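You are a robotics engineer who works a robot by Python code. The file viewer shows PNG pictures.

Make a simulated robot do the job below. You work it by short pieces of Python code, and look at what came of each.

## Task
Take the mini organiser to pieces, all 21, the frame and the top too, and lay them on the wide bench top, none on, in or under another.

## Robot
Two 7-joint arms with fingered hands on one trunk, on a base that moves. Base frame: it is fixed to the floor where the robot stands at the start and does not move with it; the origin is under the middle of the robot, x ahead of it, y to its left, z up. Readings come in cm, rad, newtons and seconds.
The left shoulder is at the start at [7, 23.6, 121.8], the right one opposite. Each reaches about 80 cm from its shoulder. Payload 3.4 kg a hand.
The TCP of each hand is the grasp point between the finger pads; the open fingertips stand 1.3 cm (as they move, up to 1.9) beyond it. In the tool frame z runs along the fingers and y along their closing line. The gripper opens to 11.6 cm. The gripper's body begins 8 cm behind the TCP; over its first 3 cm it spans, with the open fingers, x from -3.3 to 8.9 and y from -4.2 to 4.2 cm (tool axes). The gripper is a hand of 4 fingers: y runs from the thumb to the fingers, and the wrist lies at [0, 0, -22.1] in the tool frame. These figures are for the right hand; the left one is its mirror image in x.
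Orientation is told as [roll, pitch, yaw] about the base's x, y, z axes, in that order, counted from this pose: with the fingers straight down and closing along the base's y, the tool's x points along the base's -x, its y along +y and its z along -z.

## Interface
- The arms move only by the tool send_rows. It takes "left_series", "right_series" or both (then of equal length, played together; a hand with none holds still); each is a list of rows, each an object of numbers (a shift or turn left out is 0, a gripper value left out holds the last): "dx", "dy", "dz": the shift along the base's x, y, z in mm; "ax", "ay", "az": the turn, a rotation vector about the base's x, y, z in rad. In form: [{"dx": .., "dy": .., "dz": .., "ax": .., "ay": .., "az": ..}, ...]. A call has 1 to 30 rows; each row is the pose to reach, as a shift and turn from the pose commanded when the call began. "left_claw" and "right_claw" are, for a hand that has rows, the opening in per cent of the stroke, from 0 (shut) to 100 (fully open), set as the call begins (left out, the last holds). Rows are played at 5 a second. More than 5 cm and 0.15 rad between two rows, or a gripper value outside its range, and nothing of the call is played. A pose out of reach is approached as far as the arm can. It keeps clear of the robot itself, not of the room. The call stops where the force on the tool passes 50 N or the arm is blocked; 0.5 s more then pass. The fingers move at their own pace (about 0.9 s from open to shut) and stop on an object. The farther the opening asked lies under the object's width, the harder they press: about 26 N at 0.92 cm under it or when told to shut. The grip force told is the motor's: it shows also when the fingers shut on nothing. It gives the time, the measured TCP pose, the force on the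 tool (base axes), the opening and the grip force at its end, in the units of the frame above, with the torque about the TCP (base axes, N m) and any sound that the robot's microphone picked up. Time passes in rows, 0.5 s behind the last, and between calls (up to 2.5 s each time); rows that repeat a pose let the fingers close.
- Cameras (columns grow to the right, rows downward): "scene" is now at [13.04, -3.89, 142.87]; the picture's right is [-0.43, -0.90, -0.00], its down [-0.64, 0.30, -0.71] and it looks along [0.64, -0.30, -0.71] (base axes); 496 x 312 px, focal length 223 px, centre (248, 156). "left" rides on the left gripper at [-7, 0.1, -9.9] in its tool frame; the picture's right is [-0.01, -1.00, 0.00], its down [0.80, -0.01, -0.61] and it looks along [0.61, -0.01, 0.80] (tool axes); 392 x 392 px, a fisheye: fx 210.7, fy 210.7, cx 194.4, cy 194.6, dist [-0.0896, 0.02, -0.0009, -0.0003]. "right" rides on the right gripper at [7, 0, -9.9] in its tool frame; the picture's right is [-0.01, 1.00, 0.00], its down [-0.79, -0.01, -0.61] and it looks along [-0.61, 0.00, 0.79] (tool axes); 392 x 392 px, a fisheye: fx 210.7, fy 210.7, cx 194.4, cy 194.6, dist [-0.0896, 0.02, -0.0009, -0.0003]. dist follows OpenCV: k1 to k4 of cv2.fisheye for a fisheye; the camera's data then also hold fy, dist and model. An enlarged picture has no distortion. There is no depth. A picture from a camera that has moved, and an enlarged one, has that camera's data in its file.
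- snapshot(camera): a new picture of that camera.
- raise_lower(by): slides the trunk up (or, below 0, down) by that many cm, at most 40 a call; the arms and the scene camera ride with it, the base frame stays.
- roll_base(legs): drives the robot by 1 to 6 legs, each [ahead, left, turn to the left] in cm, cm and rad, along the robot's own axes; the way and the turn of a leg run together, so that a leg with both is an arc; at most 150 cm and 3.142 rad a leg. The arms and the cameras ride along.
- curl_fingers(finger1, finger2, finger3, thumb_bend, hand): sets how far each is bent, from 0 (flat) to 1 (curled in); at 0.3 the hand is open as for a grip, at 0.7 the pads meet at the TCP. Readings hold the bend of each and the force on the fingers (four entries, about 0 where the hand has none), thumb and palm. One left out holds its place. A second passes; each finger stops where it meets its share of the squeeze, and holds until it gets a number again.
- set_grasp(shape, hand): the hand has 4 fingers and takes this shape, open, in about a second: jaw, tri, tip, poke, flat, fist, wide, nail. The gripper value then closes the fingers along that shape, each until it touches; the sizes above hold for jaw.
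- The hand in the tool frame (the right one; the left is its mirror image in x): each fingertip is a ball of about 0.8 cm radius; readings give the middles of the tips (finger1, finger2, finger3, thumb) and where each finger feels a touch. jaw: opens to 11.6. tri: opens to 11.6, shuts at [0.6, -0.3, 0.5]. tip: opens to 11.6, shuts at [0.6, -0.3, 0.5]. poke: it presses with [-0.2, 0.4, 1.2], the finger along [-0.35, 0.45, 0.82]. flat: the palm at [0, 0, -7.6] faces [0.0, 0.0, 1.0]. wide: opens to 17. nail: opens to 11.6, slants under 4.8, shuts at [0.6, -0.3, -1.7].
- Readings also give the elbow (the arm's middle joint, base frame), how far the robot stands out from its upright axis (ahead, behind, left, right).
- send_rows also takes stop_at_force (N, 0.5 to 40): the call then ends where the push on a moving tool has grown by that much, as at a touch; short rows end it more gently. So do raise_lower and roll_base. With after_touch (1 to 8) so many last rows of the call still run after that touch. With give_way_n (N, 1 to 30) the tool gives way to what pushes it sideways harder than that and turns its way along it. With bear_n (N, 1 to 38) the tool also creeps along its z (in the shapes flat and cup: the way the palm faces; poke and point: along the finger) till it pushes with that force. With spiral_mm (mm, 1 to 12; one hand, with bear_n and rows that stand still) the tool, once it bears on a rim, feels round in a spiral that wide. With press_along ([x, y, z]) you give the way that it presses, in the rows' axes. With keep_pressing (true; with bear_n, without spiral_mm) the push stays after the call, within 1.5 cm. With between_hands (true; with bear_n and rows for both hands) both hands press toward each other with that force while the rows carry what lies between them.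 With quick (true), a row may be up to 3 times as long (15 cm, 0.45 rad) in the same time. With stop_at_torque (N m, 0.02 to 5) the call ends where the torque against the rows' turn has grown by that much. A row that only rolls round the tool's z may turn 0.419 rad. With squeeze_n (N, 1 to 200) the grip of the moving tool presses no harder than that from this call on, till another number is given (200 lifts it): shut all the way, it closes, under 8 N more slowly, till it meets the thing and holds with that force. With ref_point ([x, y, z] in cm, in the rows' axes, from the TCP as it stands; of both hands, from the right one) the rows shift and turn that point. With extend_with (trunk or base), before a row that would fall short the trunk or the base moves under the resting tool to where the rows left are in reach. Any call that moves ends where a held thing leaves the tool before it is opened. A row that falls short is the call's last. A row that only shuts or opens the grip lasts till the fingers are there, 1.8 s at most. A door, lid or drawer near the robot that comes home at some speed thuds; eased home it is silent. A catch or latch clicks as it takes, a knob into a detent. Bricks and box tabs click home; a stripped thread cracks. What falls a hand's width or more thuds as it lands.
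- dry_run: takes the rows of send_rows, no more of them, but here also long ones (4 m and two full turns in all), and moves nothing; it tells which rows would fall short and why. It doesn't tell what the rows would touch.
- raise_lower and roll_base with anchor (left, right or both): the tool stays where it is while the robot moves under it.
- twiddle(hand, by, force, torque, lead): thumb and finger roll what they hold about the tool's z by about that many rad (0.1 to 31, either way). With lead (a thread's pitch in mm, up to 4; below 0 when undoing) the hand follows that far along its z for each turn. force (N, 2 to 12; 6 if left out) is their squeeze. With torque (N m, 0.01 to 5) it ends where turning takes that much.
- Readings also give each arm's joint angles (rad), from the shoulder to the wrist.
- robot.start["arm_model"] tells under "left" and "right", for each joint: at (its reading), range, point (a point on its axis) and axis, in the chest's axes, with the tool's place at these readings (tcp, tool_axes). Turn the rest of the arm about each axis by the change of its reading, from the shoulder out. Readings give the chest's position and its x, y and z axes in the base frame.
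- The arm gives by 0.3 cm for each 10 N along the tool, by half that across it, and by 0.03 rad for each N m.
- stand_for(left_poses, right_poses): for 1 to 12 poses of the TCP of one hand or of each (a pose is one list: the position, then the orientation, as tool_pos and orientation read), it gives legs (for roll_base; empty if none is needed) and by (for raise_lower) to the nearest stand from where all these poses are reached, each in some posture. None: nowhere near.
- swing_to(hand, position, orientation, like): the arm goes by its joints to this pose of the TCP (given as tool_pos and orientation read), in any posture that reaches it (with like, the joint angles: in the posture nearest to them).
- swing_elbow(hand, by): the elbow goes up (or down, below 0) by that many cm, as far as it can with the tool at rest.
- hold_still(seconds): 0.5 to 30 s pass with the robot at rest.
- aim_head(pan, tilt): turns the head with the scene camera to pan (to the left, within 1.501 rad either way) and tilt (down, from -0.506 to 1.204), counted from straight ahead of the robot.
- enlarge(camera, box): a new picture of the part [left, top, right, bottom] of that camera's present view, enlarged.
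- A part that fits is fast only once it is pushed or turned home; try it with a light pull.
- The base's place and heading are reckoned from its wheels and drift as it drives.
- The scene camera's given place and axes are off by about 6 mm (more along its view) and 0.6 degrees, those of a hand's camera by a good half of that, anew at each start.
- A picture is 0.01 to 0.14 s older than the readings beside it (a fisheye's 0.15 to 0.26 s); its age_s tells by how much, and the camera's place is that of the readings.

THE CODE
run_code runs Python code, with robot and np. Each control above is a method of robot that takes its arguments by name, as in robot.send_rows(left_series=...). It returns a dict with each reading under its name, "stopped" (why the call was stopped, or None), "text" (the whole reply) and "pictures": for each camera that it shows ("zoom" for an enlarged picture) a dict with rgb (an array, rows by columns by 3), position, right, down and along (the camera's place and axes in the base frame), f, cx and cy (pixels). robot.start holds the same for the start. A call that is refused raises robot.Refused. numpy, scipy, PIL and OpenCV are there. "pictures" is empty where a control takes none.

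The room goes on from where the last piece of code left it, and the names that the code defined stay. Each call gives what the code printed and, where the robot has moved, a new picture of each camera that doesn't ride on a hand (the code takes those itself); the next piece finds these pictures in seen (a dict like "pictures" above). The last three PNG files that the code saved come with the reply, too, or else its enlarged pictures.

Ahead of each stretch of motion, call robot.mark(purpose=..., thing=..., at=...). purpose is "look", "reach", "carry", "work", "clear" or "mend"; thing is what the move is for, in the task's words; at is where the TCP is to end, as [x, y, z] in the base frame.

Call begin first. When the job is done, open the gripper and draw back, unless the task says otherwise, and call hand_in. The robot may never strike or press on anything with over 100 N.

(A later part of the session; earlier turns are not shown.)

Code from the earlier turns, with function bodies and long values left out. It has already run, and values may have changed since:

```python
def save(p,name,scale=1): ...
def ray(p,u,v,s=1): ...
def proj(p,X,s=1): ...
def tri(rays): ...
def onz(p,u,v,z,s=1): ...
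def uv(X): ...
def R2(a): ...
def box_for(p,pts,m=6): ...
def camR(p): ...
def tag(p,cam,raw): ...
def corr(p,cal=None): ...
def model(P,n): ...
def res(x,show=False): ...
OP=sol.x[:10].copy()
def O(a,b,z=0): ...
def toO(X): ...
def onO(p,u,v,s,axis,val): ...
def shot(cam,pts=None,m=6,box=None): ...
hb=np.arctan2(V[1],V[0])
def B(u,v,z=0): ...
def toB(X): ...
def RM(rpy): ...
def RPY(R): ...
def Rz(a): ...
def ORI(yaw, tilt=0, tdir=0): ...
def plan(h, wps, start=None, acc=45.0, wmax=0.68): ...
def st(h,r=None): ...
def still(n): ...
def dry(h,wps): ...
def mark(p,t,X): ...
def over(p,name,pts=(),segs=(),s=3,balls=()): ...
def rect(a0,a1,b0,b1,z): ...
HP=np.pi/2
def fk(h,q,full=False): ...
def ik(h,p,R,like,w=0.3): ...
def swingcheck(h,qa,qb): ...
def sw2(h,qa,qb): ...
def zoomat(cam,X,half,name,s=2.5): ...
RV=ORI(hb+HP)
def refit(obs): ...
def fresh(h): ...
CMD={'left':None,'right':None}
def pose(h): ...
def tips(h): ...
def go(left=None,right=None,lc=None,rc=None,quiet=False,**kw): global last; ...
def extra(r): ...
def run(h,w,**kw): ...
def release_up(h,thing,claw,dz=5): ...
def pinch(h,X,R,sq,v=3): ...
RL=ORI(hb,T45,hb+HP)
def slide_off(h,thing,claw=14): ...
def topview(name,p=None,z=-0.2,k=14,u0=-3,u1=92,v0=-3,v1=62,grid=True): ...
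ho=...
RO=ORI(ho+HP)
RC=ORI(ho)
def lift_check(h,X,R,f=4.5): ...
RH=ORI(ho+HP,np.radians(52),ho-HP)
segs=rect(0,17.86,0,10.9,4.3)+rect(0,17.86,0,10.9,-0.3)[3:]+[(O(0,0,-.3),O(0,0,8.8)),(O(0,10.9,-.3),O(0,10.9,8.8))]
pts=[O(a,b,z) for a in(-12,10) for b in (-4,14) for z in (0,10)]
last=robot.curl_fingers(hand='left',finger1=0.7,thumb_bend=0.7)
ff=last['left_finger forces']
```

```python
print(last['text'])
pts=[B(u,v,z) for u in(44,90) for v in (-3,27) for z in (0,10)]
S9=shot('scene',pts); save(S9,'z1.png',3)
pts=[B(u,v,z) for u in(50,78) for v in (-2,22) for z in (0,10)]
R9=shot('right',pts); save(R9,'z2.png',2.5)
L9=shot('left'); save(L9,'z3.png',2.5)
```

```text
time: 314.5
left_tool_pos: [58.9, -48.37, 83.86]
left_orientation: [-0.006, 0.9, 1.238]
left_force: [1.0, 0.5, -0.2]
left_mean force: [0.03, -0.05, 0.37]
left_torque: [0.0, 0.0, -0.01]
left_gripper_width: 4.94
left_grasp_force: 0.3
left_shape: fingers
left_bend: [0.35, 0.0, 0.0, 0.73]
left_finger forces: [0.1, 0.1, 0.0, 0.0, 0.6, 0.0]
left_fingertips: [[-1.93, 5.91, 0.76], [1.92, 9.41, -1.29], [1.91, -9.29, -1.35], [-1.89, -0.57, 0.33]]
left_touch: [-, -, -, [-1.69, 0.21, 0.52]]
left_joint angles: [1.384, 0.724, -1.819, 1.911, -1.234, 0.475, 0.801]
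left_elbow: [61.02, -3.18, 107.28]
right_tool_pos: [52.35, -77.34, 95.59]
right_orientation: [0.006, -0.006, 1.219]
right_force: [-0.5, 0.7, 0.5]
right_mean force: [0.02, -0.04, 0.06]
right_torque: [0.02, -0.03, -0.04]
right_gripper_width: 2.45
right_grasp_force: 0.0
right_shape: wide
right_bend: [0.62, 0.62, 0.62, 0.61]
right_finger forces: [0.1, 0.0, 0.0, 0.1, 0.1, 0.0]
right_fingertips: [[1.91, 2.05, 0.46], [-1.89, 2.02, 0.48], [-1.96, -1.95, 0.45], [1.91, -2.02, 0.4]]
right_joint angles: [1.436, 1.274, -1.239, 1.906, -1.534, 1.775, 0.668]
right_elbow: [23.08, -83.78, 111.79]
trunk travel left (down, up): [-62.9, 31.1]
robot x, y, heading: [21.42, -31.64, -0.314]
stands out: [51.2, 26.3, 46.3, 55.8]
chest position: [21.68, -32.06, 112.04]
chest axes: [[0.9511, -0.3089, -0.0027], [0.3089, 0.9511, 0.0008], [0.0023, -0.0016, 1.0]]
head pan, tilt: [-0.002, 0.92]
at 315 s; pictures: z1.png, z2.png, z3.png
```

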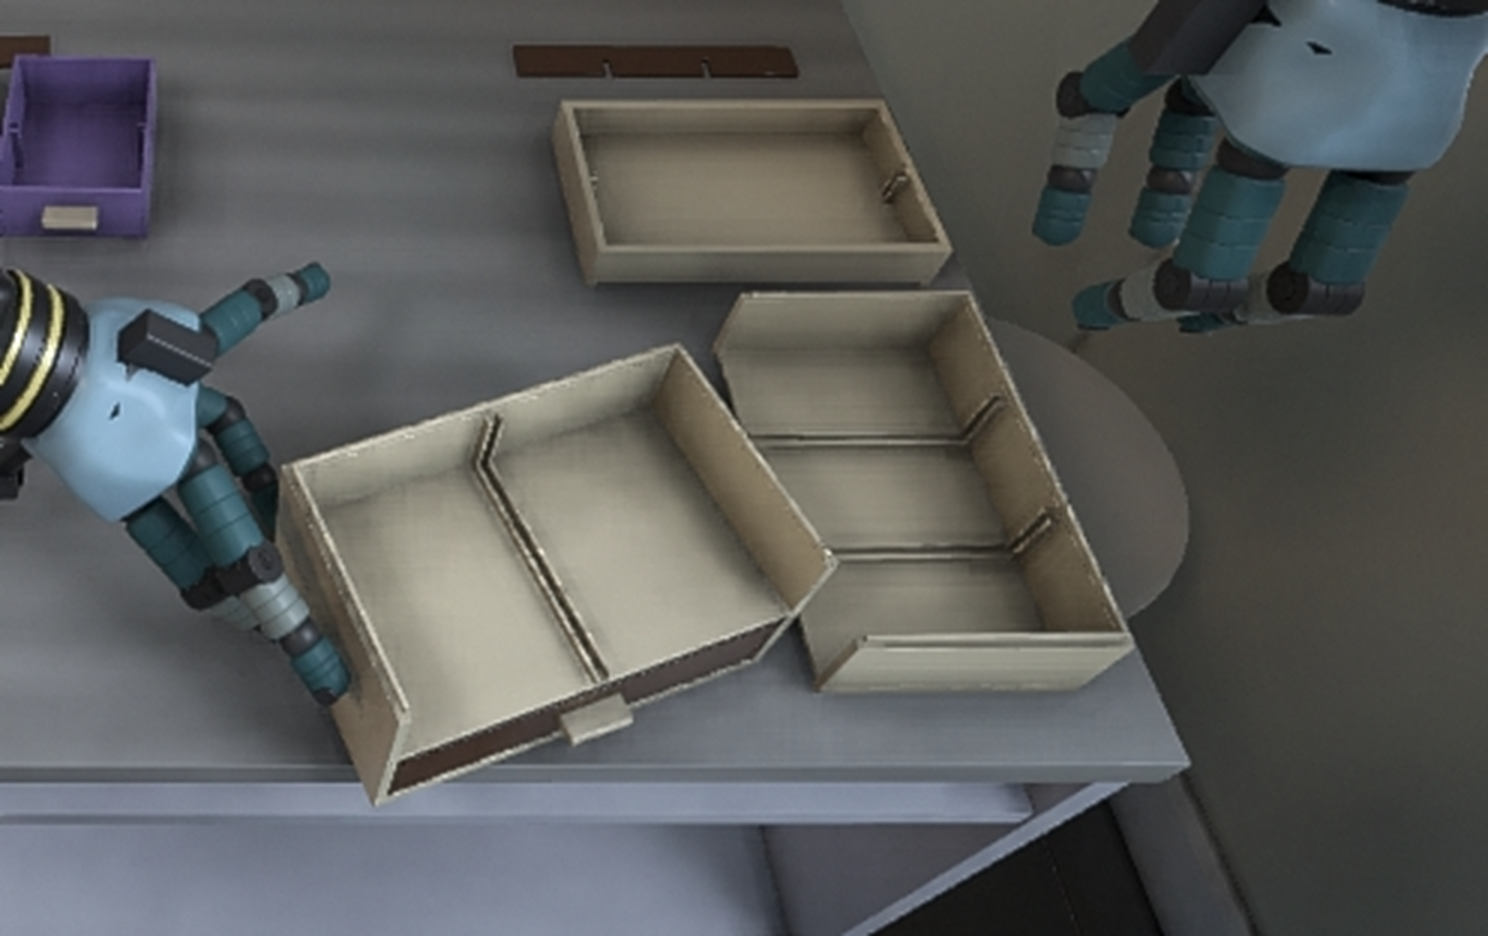

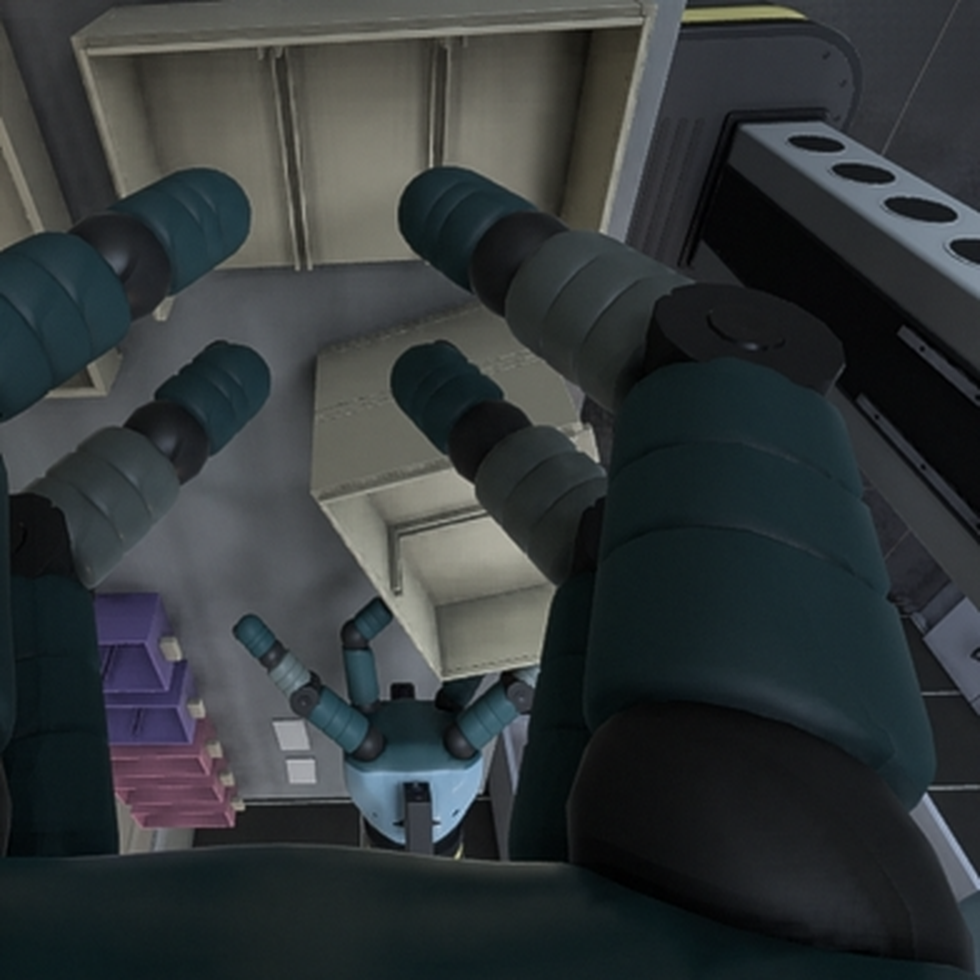

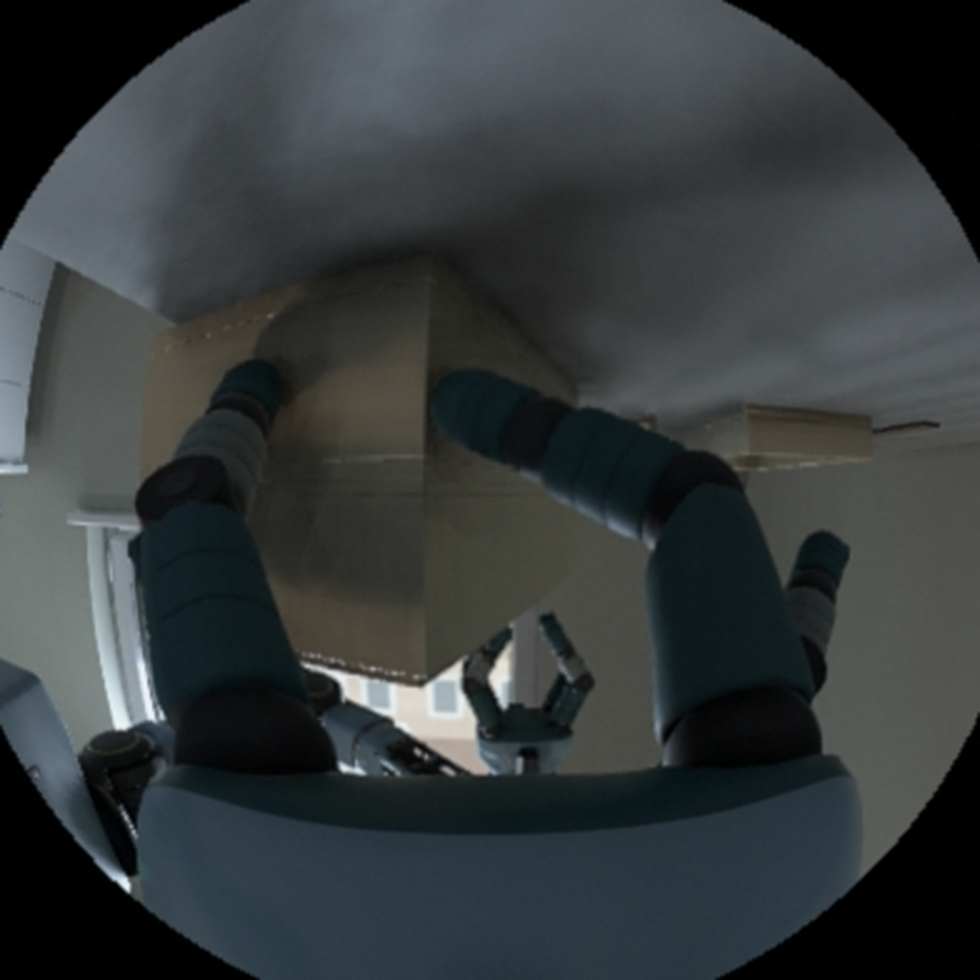

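```python
OP_old=OP.copy()
OP[3]+=0.38
ho=refit([(S9,3,[((0,0,9.1),(404,722)),((17.86,0,9.1),(838,562)),((0,10.9,9.1),(282,466)),((17.86,10.9,9.1),(678,344)),((0,0,0),(379,805)),((17.86,0,0),(757,661))]),(R9,2.5,[((17.86,10.9,9.1),(311,494)),((17.86,10.9,0),(317,354)),((0,10.9,9.1),(441,680))])])
print(ho-hb,[toB(O(a,b)) for a,b in [(0,0),(17.9,0),(17.9,10.9),(0,10.9)]])
print('left tips',[toO(t) for t in tips('left')])
CMD['left']=None
p,R=pose('left')
mark('mend','frame (lower two tiers)',p-R[:,2]*7)
bdir=O(0,1)-O(0,0)
go(left=[(p+bdir*0.6-R[:,2]*0.6,None,2),(p+bdir*0.6-R[:,2]*7,None,8)])
RO=ORI(ho+HP)
mark('mend','frame (lower two tiers)',O(5.4,10.65,7.25))
run('right',[(O(10,10.65,15),RO,23,3),(O(5.4,10.65,14),RO,15,1.5),(O(5.4,10.65,11.2),RO,8)],rc=12)
pts=[O(a,b,z) for a in(-8,18) for b in (-2,15) for z in (0,14)]
segs=rect(0,17.86,0,10.9,9.1)
over(shot('scene',pts),'z1.png',segs=segs,balls=list(tips('left'))+list(tips('right')),s=2.5)
pts=[O(a,b,z) for a in(0,12) for b in (6,16) for z in (5,12)]
over(shot('right',pts),'z2.png',segs=rect(0,17.86,0,10.9,8.8)+[(O(8.93,0,5.1),O(8.93,10.4,5.1))],balls=tips('right'),s=2.5)
```

```text
shift [ 1.09 -7.21  0.  ] -0.0128 res [0.1  0.07 0.03 0.19 0.19 0.05 0.05 0.09 0.28]
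0.3507061647036384 [array([55.92, -1.62,  0.  ]), array([72.73,  4.53,  0.  ]), array([68.99, 14.77,  0.  ]), array([52.17,  8.62,  0.  ])]
left tips [array([-0.61,  6.51,  2.2 ]), array([-1.14,  2.97,  6.5 ]), array([ 5.46, 20.46,  6.51]), array([ 1.4 , 12.67,  2.49])]
 left t=316.9 O[-3.13 14.18  8.48] B[48.11 10.62  8.48] rpy[-0.01  0.9   1.24] F[0.4, 0.0, -0.1] T[0.01, 0.0, 0.0] w=5.13 g=0.0 ff[0.0, 0.1, 0.1, 0.0, 0.0, 0.0] q[ 1.42  0.94 -1.72  2.01 -1.11  0.63  0.69]
 right t=320.0 O[ 5.61 10.59 11.  ] B[57.55 10.26 11.  ] rpy[ 0.01 -0.01  1.6 ] F[0.3, 0.0, 0.0] T[-0.03, -0.01, -0.04] w=2.04 g=0.0 ff[0.0, 0.0, 0.1, 0.1, 0.1, 0.1] q[ 1.42  0.6  -1.38  1.96 -1.63  1.71  0.99]
at 320 s; pictures: scene, z1.png, z2.png
```

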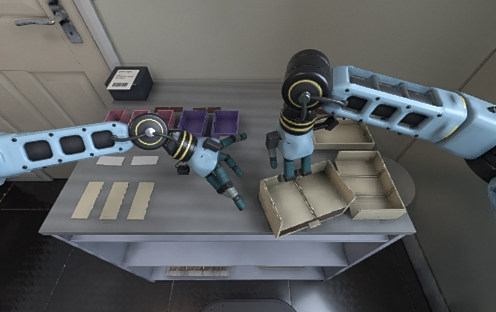

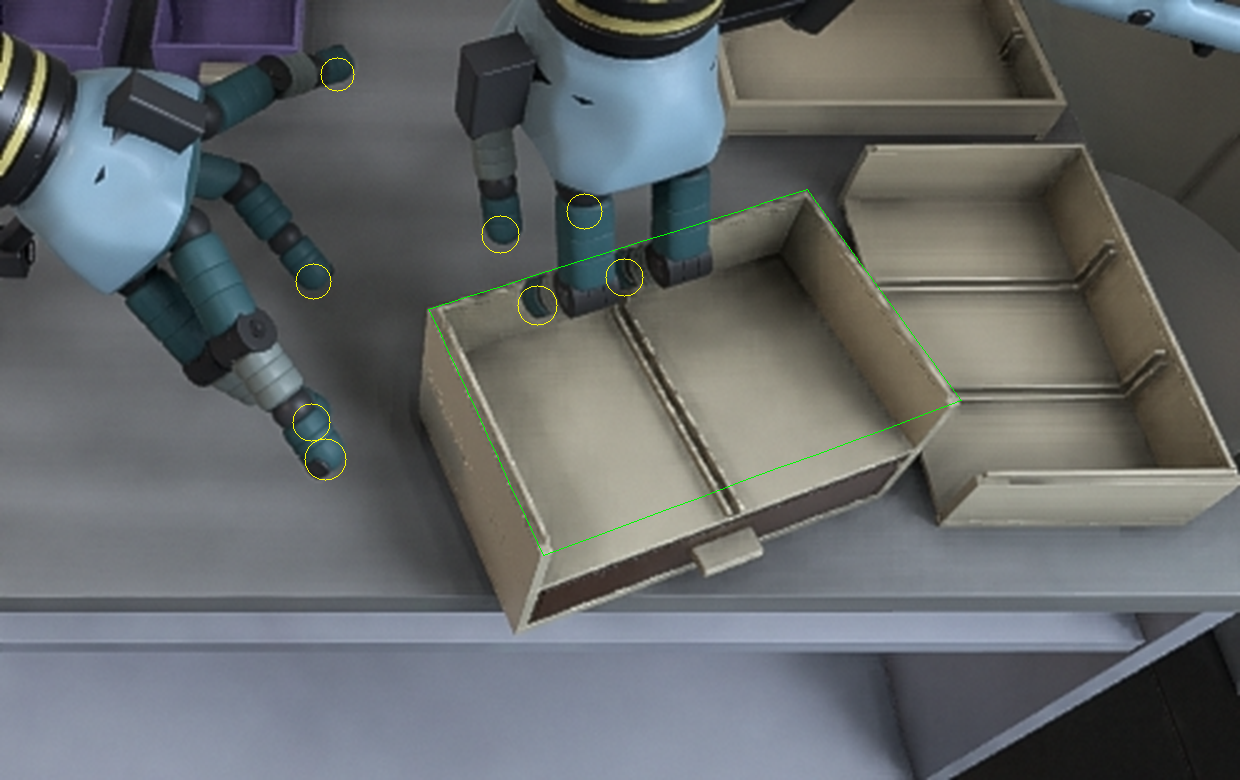

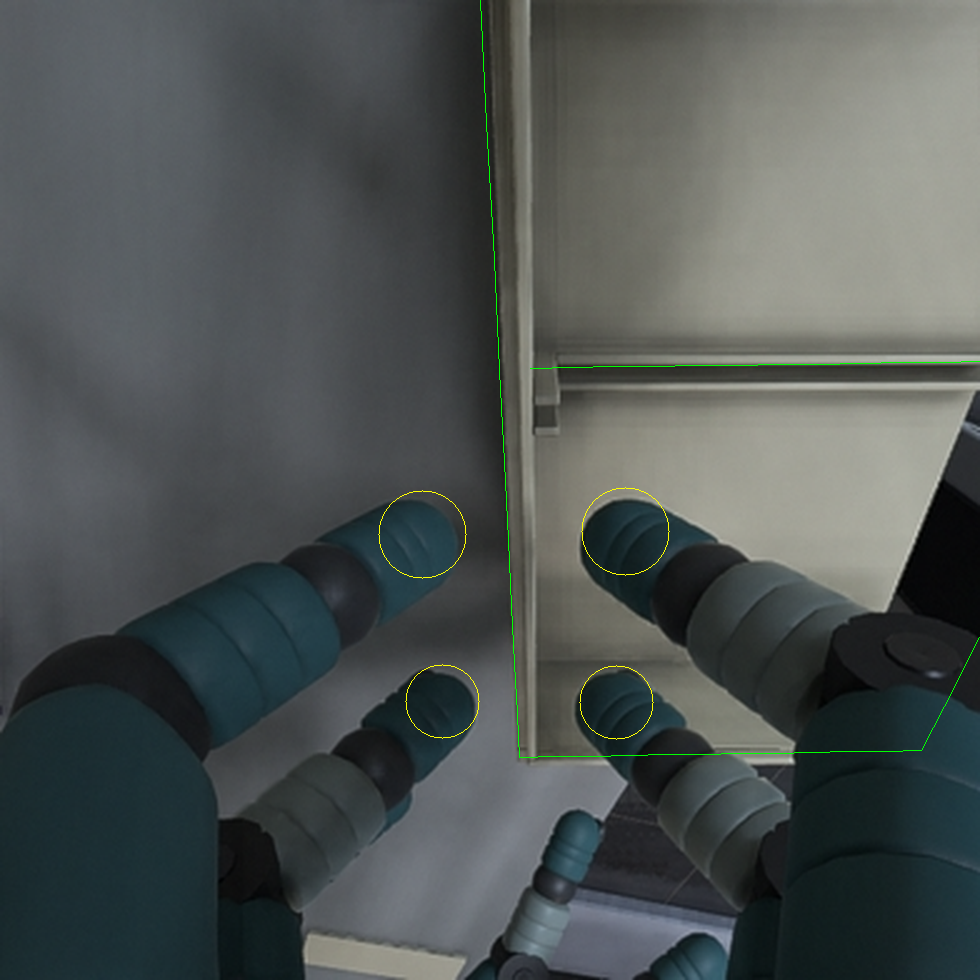

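```python
pinch('right',O(5.2,10.62,7.25),RO,20)
OP[:2]=B(53,4.6)[:2]; OP[3]=ho=hb; RO=ORI(ho+HP); RC=ORI(ho)
mark('mend','frame (lower two tiers)',O(5.2,10.62,7.25))
run('right',[(O(5.2,10.62,7.28),RO,2.5)],stop_at_force=10)
pts=[O(a,b,z) for a in(-4,20) for b in (-2,13) for z in (0,12)]
S10=shot('scene',pts); over(S10,'z1.png',segs=rect(0,17.86,0,10.9,9.1)+rect(0,17.86,0,10.9,0)[:1],s=3)
segs=rect(0,17.86,0,10.9,-0.3)[3:]+[(O(0,0,-.3),O(0,0,8.8)),(O(0,10.9,-.3),O(0,10.9,8.8))]
L10=shot('left'); over(L10,'z2.png',segs=segs,s=2.5)
```

```text
right t=322.1 O[ 5.48 10.53  7.1 ] B[57.45 10.16  7.1 ] rpy[ 0.01 -0.01  1.6 ] F[0.7, 1.1, -0.5] T[-0.01, -0.01, -0.02] w=2.04 g=0.1 ff[0.1, 0.0, 0.1, 0.0, 0.1, 0.0] q[ 1.36  0.6  -1.44  1.95 -1.72  1.64  0.98]
  >> ['left_mean force: [-0.29, 0.22, -0.14]', 'right_mean force: [-0.08, -0.02, 0.25]']
 right t=323.5 O[ 5.48 10.62  6.98] B[57.42 10.24  6.98] rpy[ 0.01 -0.01  1.6 ] F[-0.1, 0.5, 0.3] T[0.04, 0.0, 0.0] w=0.16 g=19.3 ff[16.6, 17.3, 16.8, 0.0, 17.4, 0.0] q[ 1.36  0.6  -1.44  1.95 -1.72  1.64  0.98]
[[1.81, 0.68, 0.44], [-1.94, 0.64, 0.5], [-1.91, -0.81, 0.52], [1.95, -0.86, 0.36]] [[1.87, 0.25, 0.45], [-1.94, 0.06, 0.5], [-1.85, -0.32, 0.37], [1.87, -0.22, 0.35]]
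 right t=327.2 O[ 5.43 10.58  7.08] B[58.43 15.18  7.08] rpy[ 0.01 -0.01  1.26] F[0.6, -0.8, 0.2] T[0.03, -0.04, 0.01] w=0.16 g=20.1 ff[17.4, 18.9, 17.7, 0.1, 18.3, 0.1] q[ 1.36  0.57 -1.41  1.76 -1.73  1.64  1.17]
at 327 s; pictures: scene, z1.png, z2.png
```

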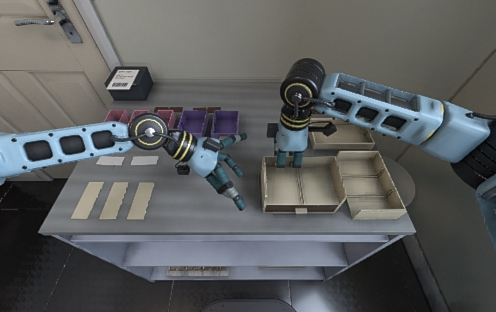

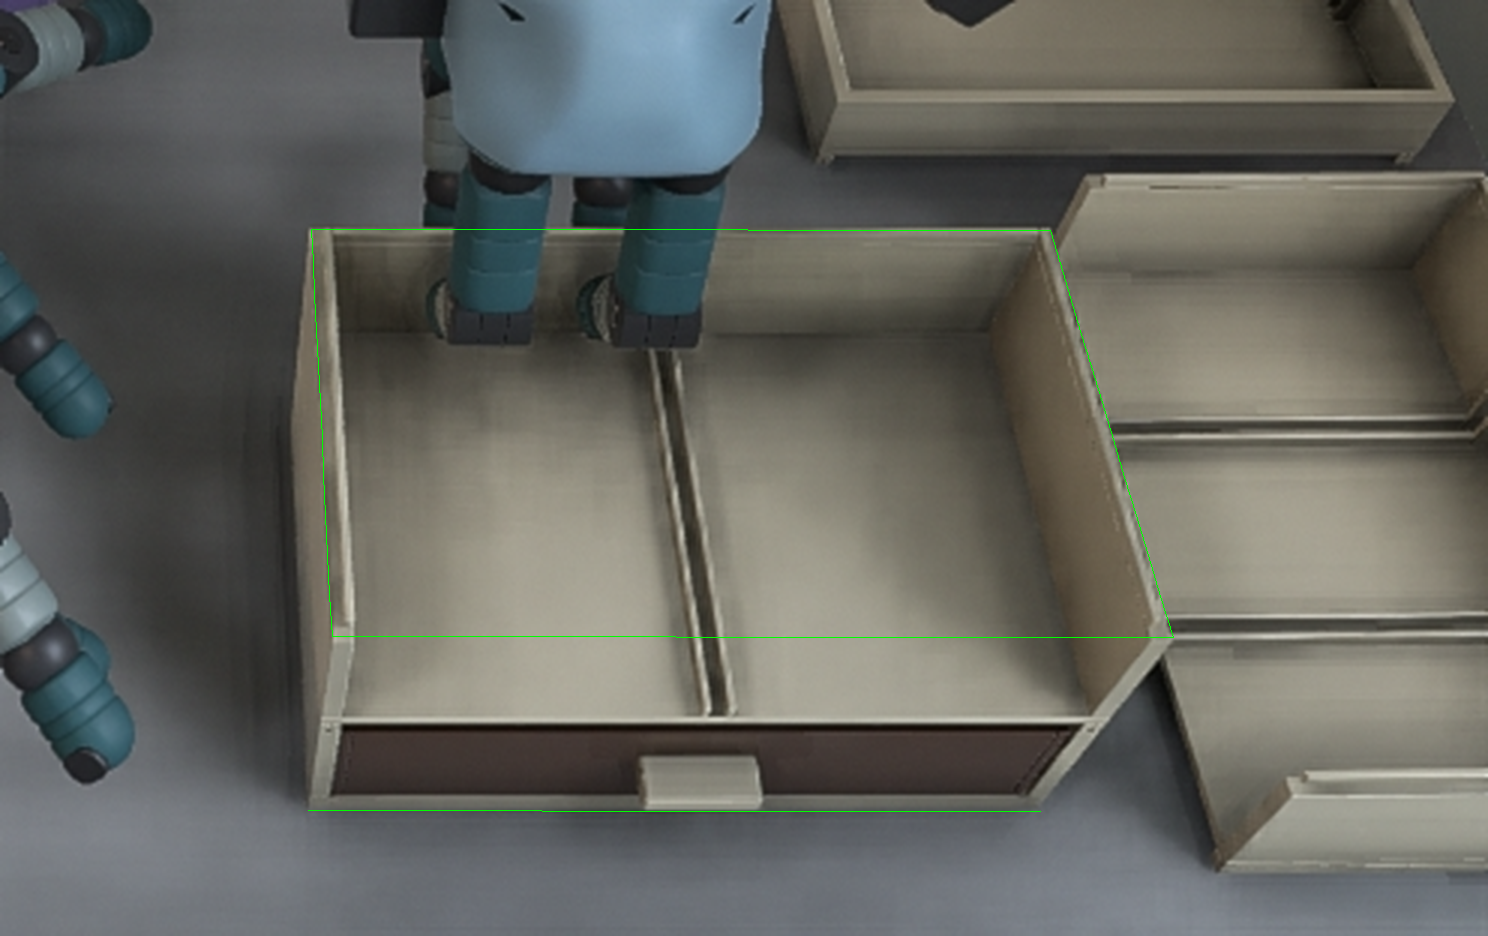

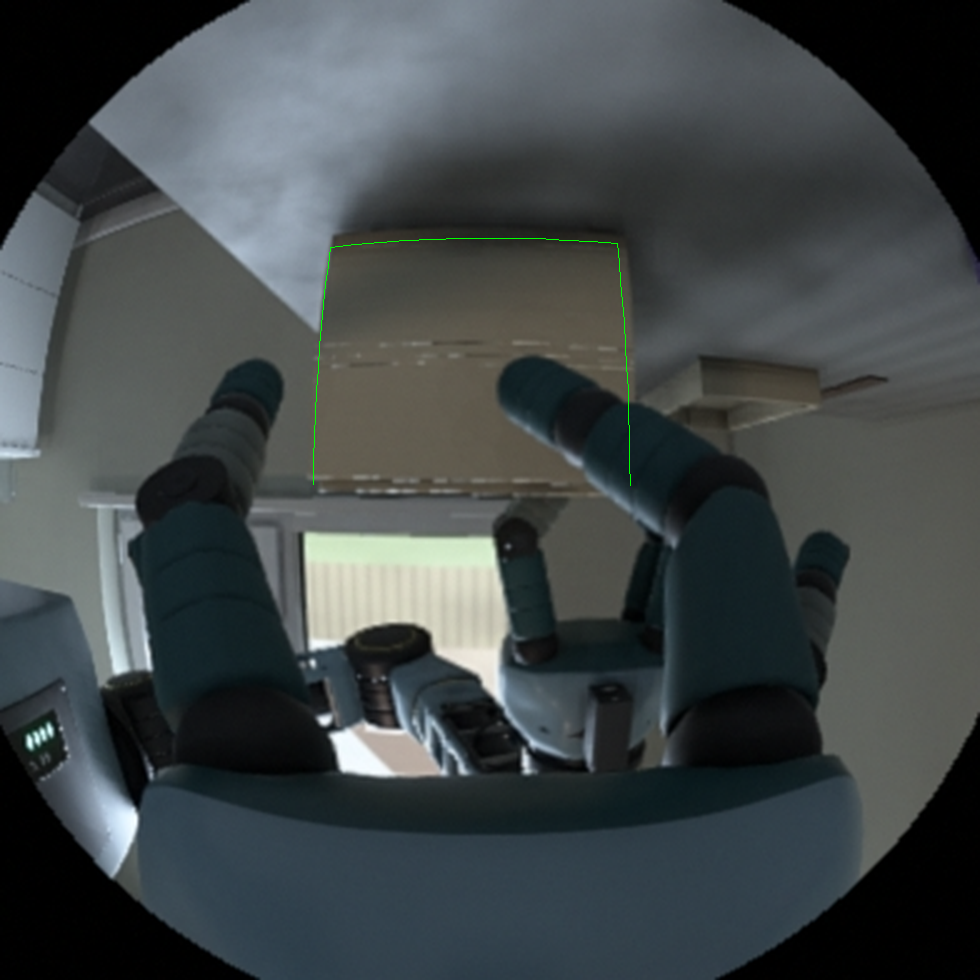

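```python
RH=ORI(ho+HP,np.radians(52),ho-HP)
mark('reach','bottom tier of the frame (to hold it)',O(1.45,5.45,4.1))
last=robot.curl_fingers(hand='left',finger1=0.2,thumb_bend=0.2); extra(last); print(last['left_fingertips'],last['left_bend'])
f=last['left_fingertips']; assert f[0][1]>7 and f[3][1]<-7
go(left=[(O(-1.5,5.45,5.8),RH,7)],quiet=True)
go(left=[(O(1.45,5.45,4.1),RH,3)],stop_at_force=3)
assert not last['stopped']
print(last['left_fingertips'],[toO(t) for t in tips('left')])
pts=[O(a,b,z) for a in(-10,10) for b in (-4,15) for z in (0,10)]
over(shot('scene',pts),'z1.png',segs=segs,balls=tips('left'),s=2.5)
over(shot('left'),'z2.png',segs=segs,balls=tips('left'),s=2.5)
```

```text
>> ['left_mean force: [0.11, -0.08, 0.08]', 'right_mean force: [-0.54, -0.14, -0.09]']
[[-1.92, 7.5, 0.01], [1.92, 9.41, -1.29], [1.91, -9.29, -1.35], [-1.95, -7.51, 0.06]] [0.2, 0.0, 0.0, 0.2]
 left t=332.6 O[1.52 5.3  4.01] B[54.52  9.9   4.01] rpy[0.   0.9  1.26] F[-0.8, -0.1, 0.1] T[-0.01, 0.02, 0.0] w=13.52 g=0.0 ff[0.1, 0.1, 0.0, 0.0, 0.1, 0.0] q[ 1.39  0.7  -1.82  1.92 -1.29  0.46  0.89]
[[-1.92, 7.5, 0.01], [1.92, 9.41, -1.29], [1.87, -9.39, -1.33], [-1.95, -7.51, 0.06]] [array([ 0.33, -2.11,  2.62]), array([ 1.68, -4.  ,  6.46]), array([ 1.56, 14.8 ,  6.34]), array([ 0.31, 12.9 ,  2.49])]
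at 333 s; pictures: scene, z1.png, z2.png
```

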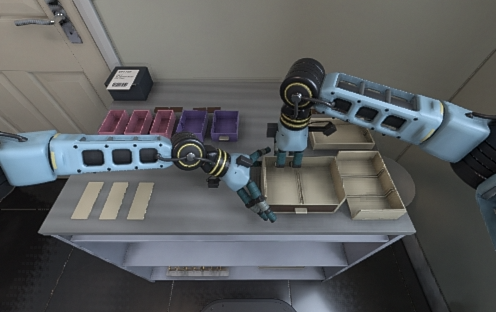

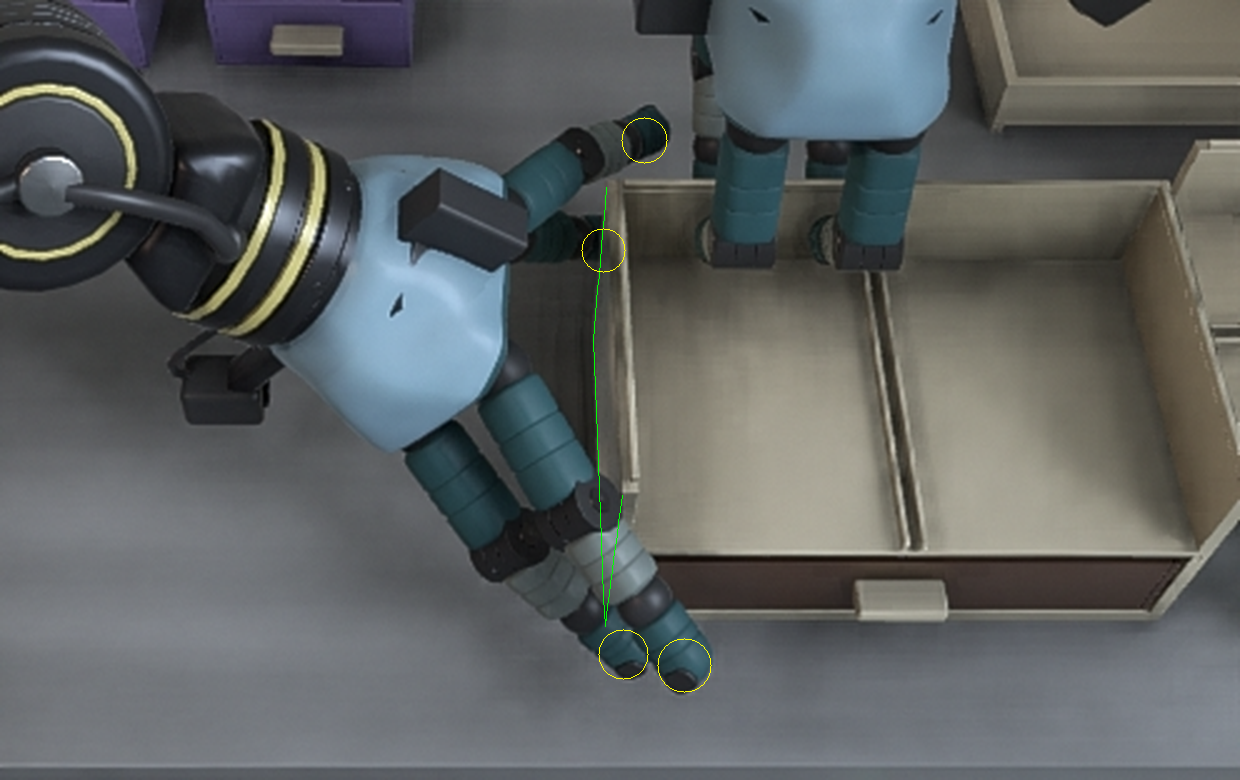

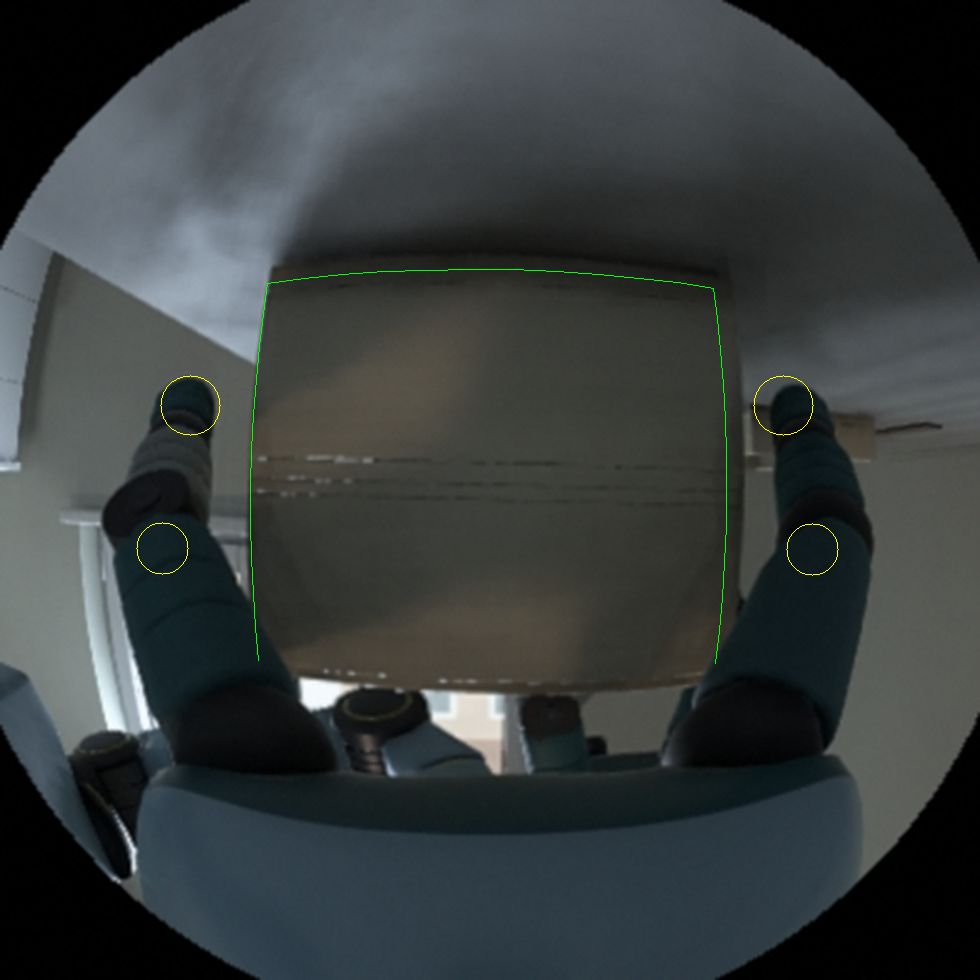

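```python
last=robot.curl_fingers(hand='left',finger1=0.43,thumb_bend=0.43); extra(last); st('left'); st('right')
print([toO(t) for t in tips('left')],last.get('left_touch'),last['left_bend'])
over(shot('left'),'z2.png',segs=segs,balls=tips('left'),s=2)
```

```text
>> ['left_mean force: [2.24, -1.09, -0.07]', 'right_mean force: [-1.97, 0.94, -0.16]', 'heard: pop']
 left t=334.1 O[1.54 5.26 4.02] B[54.54  9.86  4.02] rpy[0.   0.9  1.25] F[0.3, -0.3, 0.2] T[0.0, -0.01, 0.01] w=8.41 g=0.2 ff[0.0, 0.1, 0.1, 0.0, 0.4, 0.1] q[ 1.39  0.7  -1.82  1.92 -1.29  0.45  0.89]
 right t=334.1 O[ 5.5  10.46  7.22] B[58.5  15.06  7.22] rpy[ 0.01 -0.01  1.26] F[0.8, -0.7, -1.0] T[-0.11, 0.02, -0.02] w=0.16 g=20.1 ff[19.0, 18.7, 19.1, 0.0, 18.6, 0.1] q[ 1.36  0.57 -1.41  1.76 -1.72  1.65  1.17]
[array([ 0.67, -1.3 ,  2.44]), array([ 1.67, -4.03,  6.46]), array([ 1.56, 14.77,  6.38]), array([0.75, 8.56, 2.23])] [None, None, None, [-1.81, -2.36, 0.6]] [0.29, 0.0, 0.0, 0.54]
at 334 s; pictures: scene, z2.png
```

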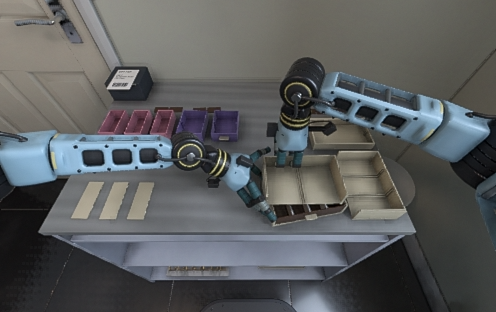

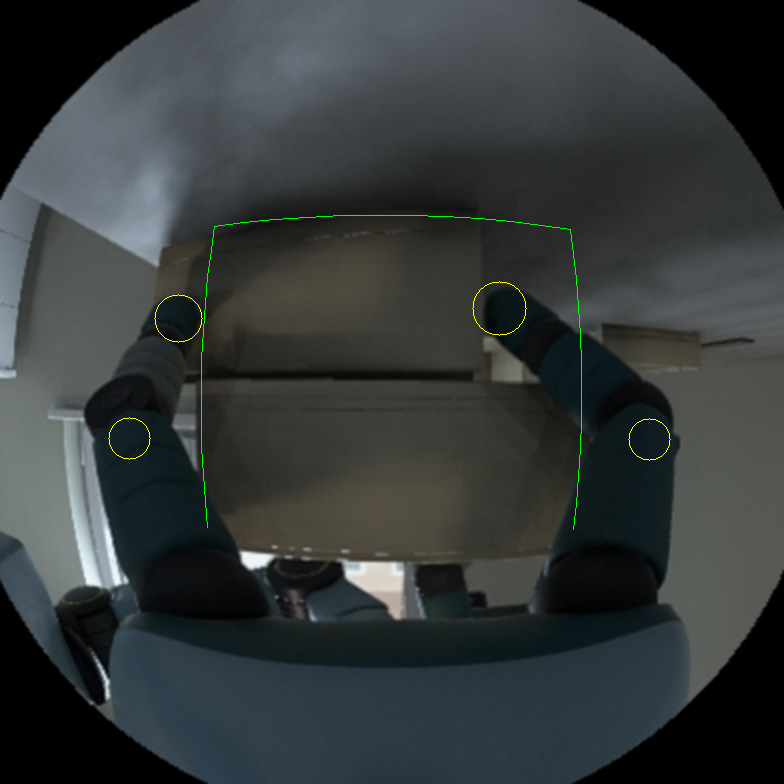

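```python
pts=[B(u,v,z) for u in(46,80) for v in (-3,22) for z in (0,10)]
S11=shot('scene',pts); save(S11,'z1.png',3)
save(shot('right'),'z2.png',2.5)
L11=shot('left',[O(a,b,z) for a in(0,3) for b in (-4,12) for z in (-1,7)]); save(L11,'z3.png',2.5)
```

```text
at 334 s; pictures: z1.png, z2.png, z3.png
```

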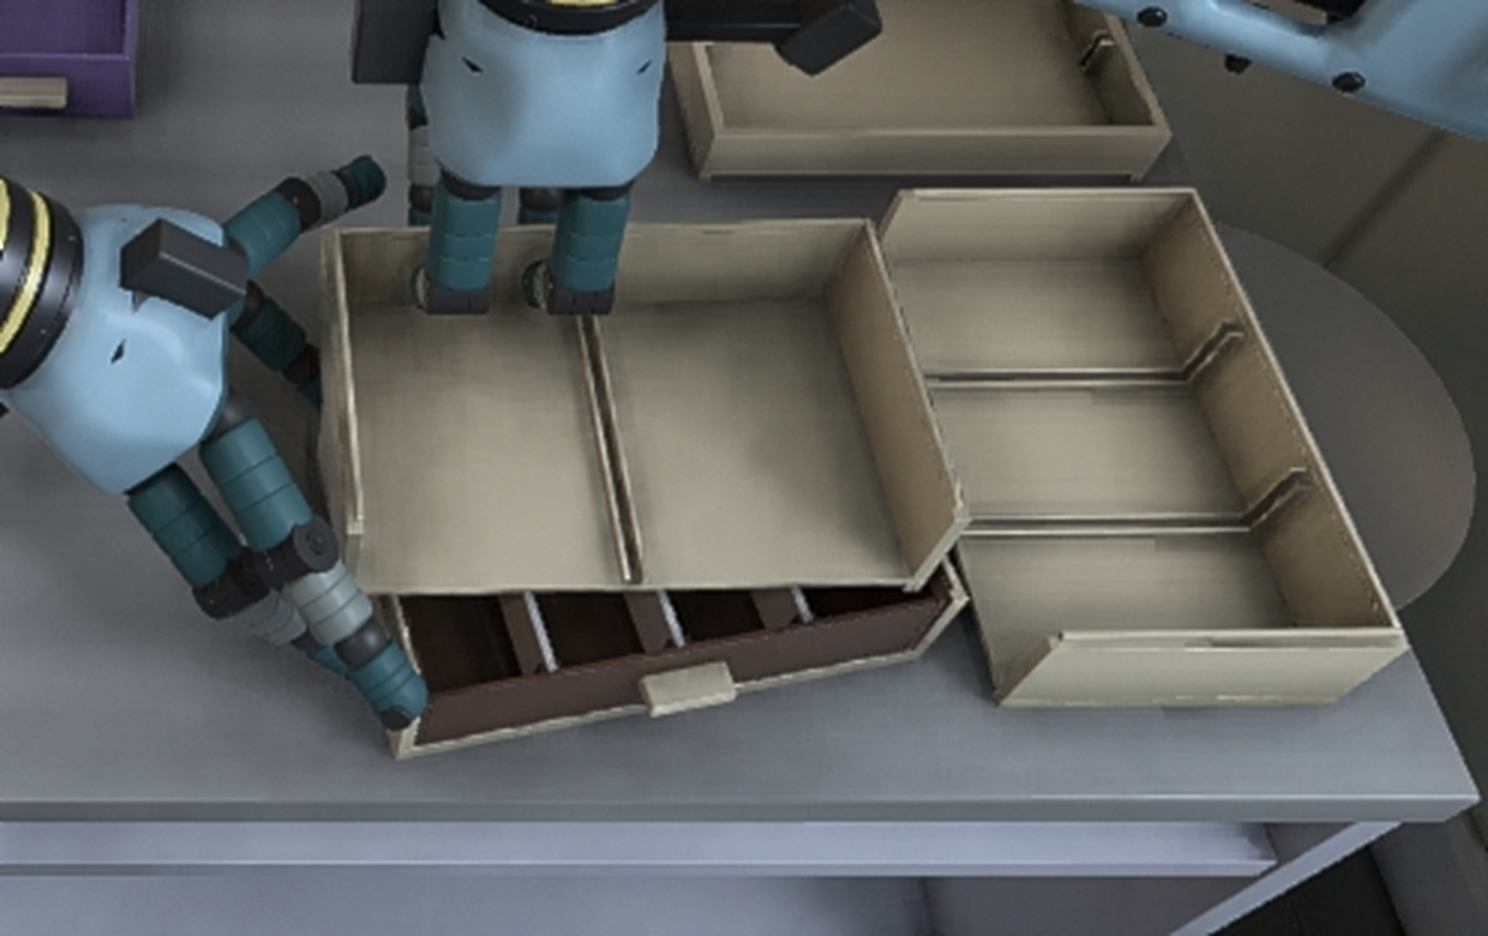

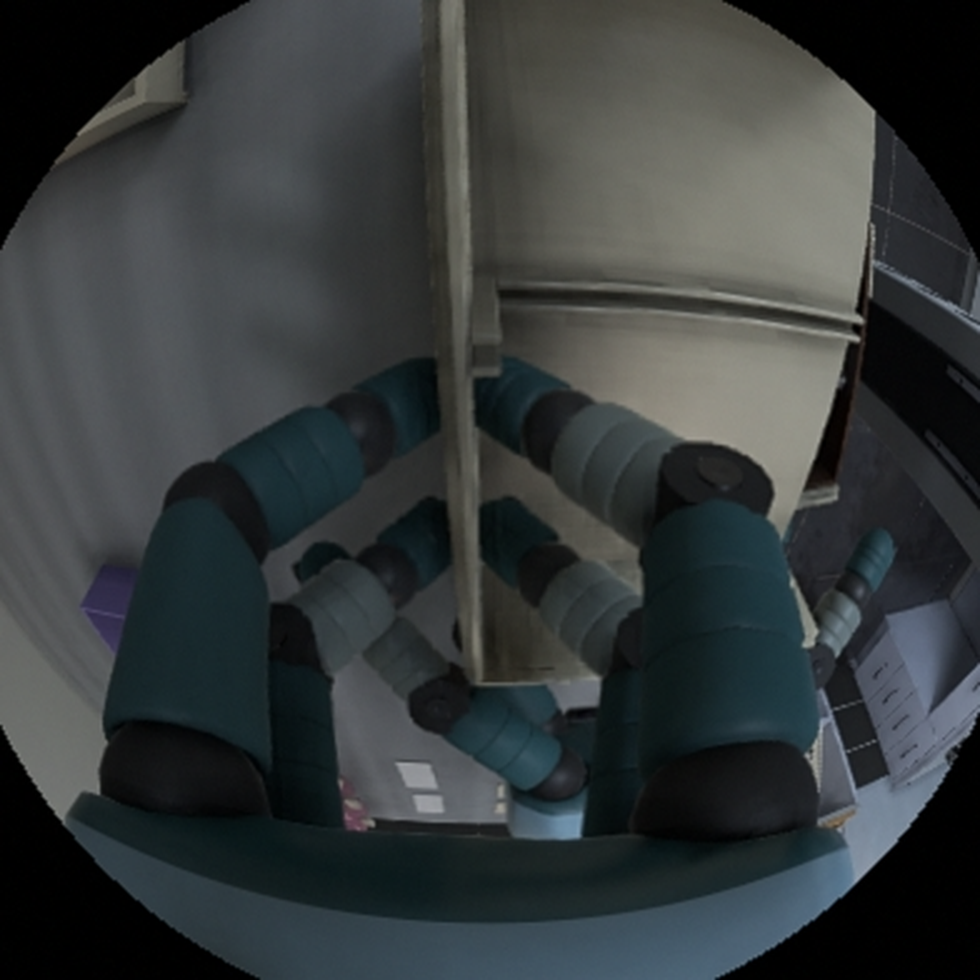

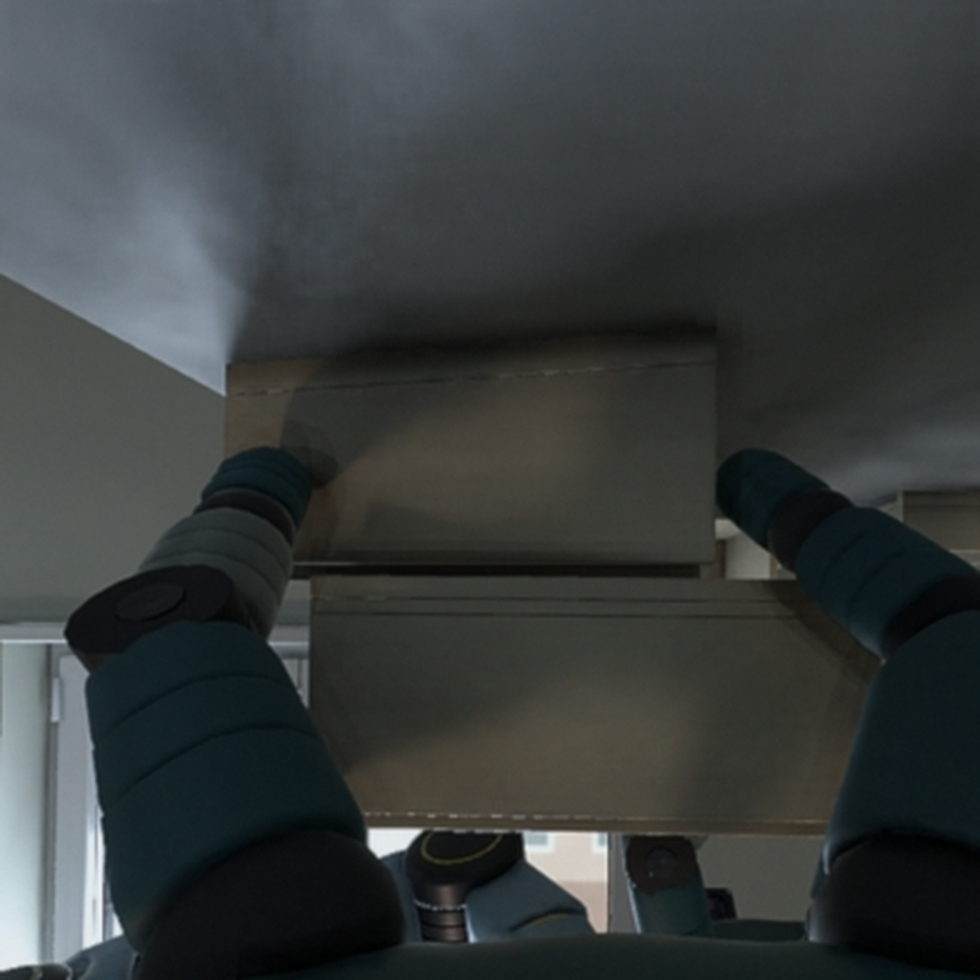

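```python
CMD['left']=None; CMD['right']=None
p,R=pose('left'); bdir=O(0,1)-O(0,0)
mark('clear','bottom tier of the frame',p-R[:,2]*13)
go(left=[(p+bdir*0.4-R[:,2]*0.7,None,2),(p+bdir*0.4-R[:,2]*13,None,12)])
mark('carry','middle tier of the frame',B(54.3,29,2.5))
p,R=pose('right')
go(right=[(p+[0,0,3.2],None,2.5)],stop_at_force=6)
assert not last['stopped']
save(shot('scene',pts),'z1.png',2); save(shot('left'),'z2.png',2)
rows=plan('right',[(p+[0,0,5.5],None,10,1.5),(B(54.3,29,11.5),RV,15,2),(B(54.3,29,4.6),RV,10)]); print(robot.dry_run(right_series=rows)['text'])
```

```text
left t=336.6 O[-8.71  5.66 12.  ] B[44.29 10.26 12.  ] rpy[-0.    0.9   1.26] F[0.1, 0.2, 0.3] T[0.01, -0.02, -0.04] w=9.46 g=0.0 ff[0.1, 0.0, 0.0, 0.0, 0.0, 0.1] q[ 1.45  1.09 -1.64  2.08 -1.04  0.74  0.67]
 right t=339.1 O[ 5.42 10.62 10.57] B[58.42 15.22 10.57] rpy[ 0.01 -0.01  1.26] F[0.1, -1.1, -1.5] T[0.01, -0.05, 0.0] w=0.16 g=19.9 ff[18.5, 20.3, 20.2, 0.0, 18.6, 0.1] q[ 1.41  0.57 -1.37  1.76 -1.67  1.7   1.18]
every row is in reach
right fingertips at the last pose, as now bent (base frame): [[75.5, -56.5, 83.8], [76.6, -52.9, 83.8], [78.1, -53.3, 83.8], [76.9, -56.9, 83.8]]
at 339 s; pictures: scene, z1.png, z2.png
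```

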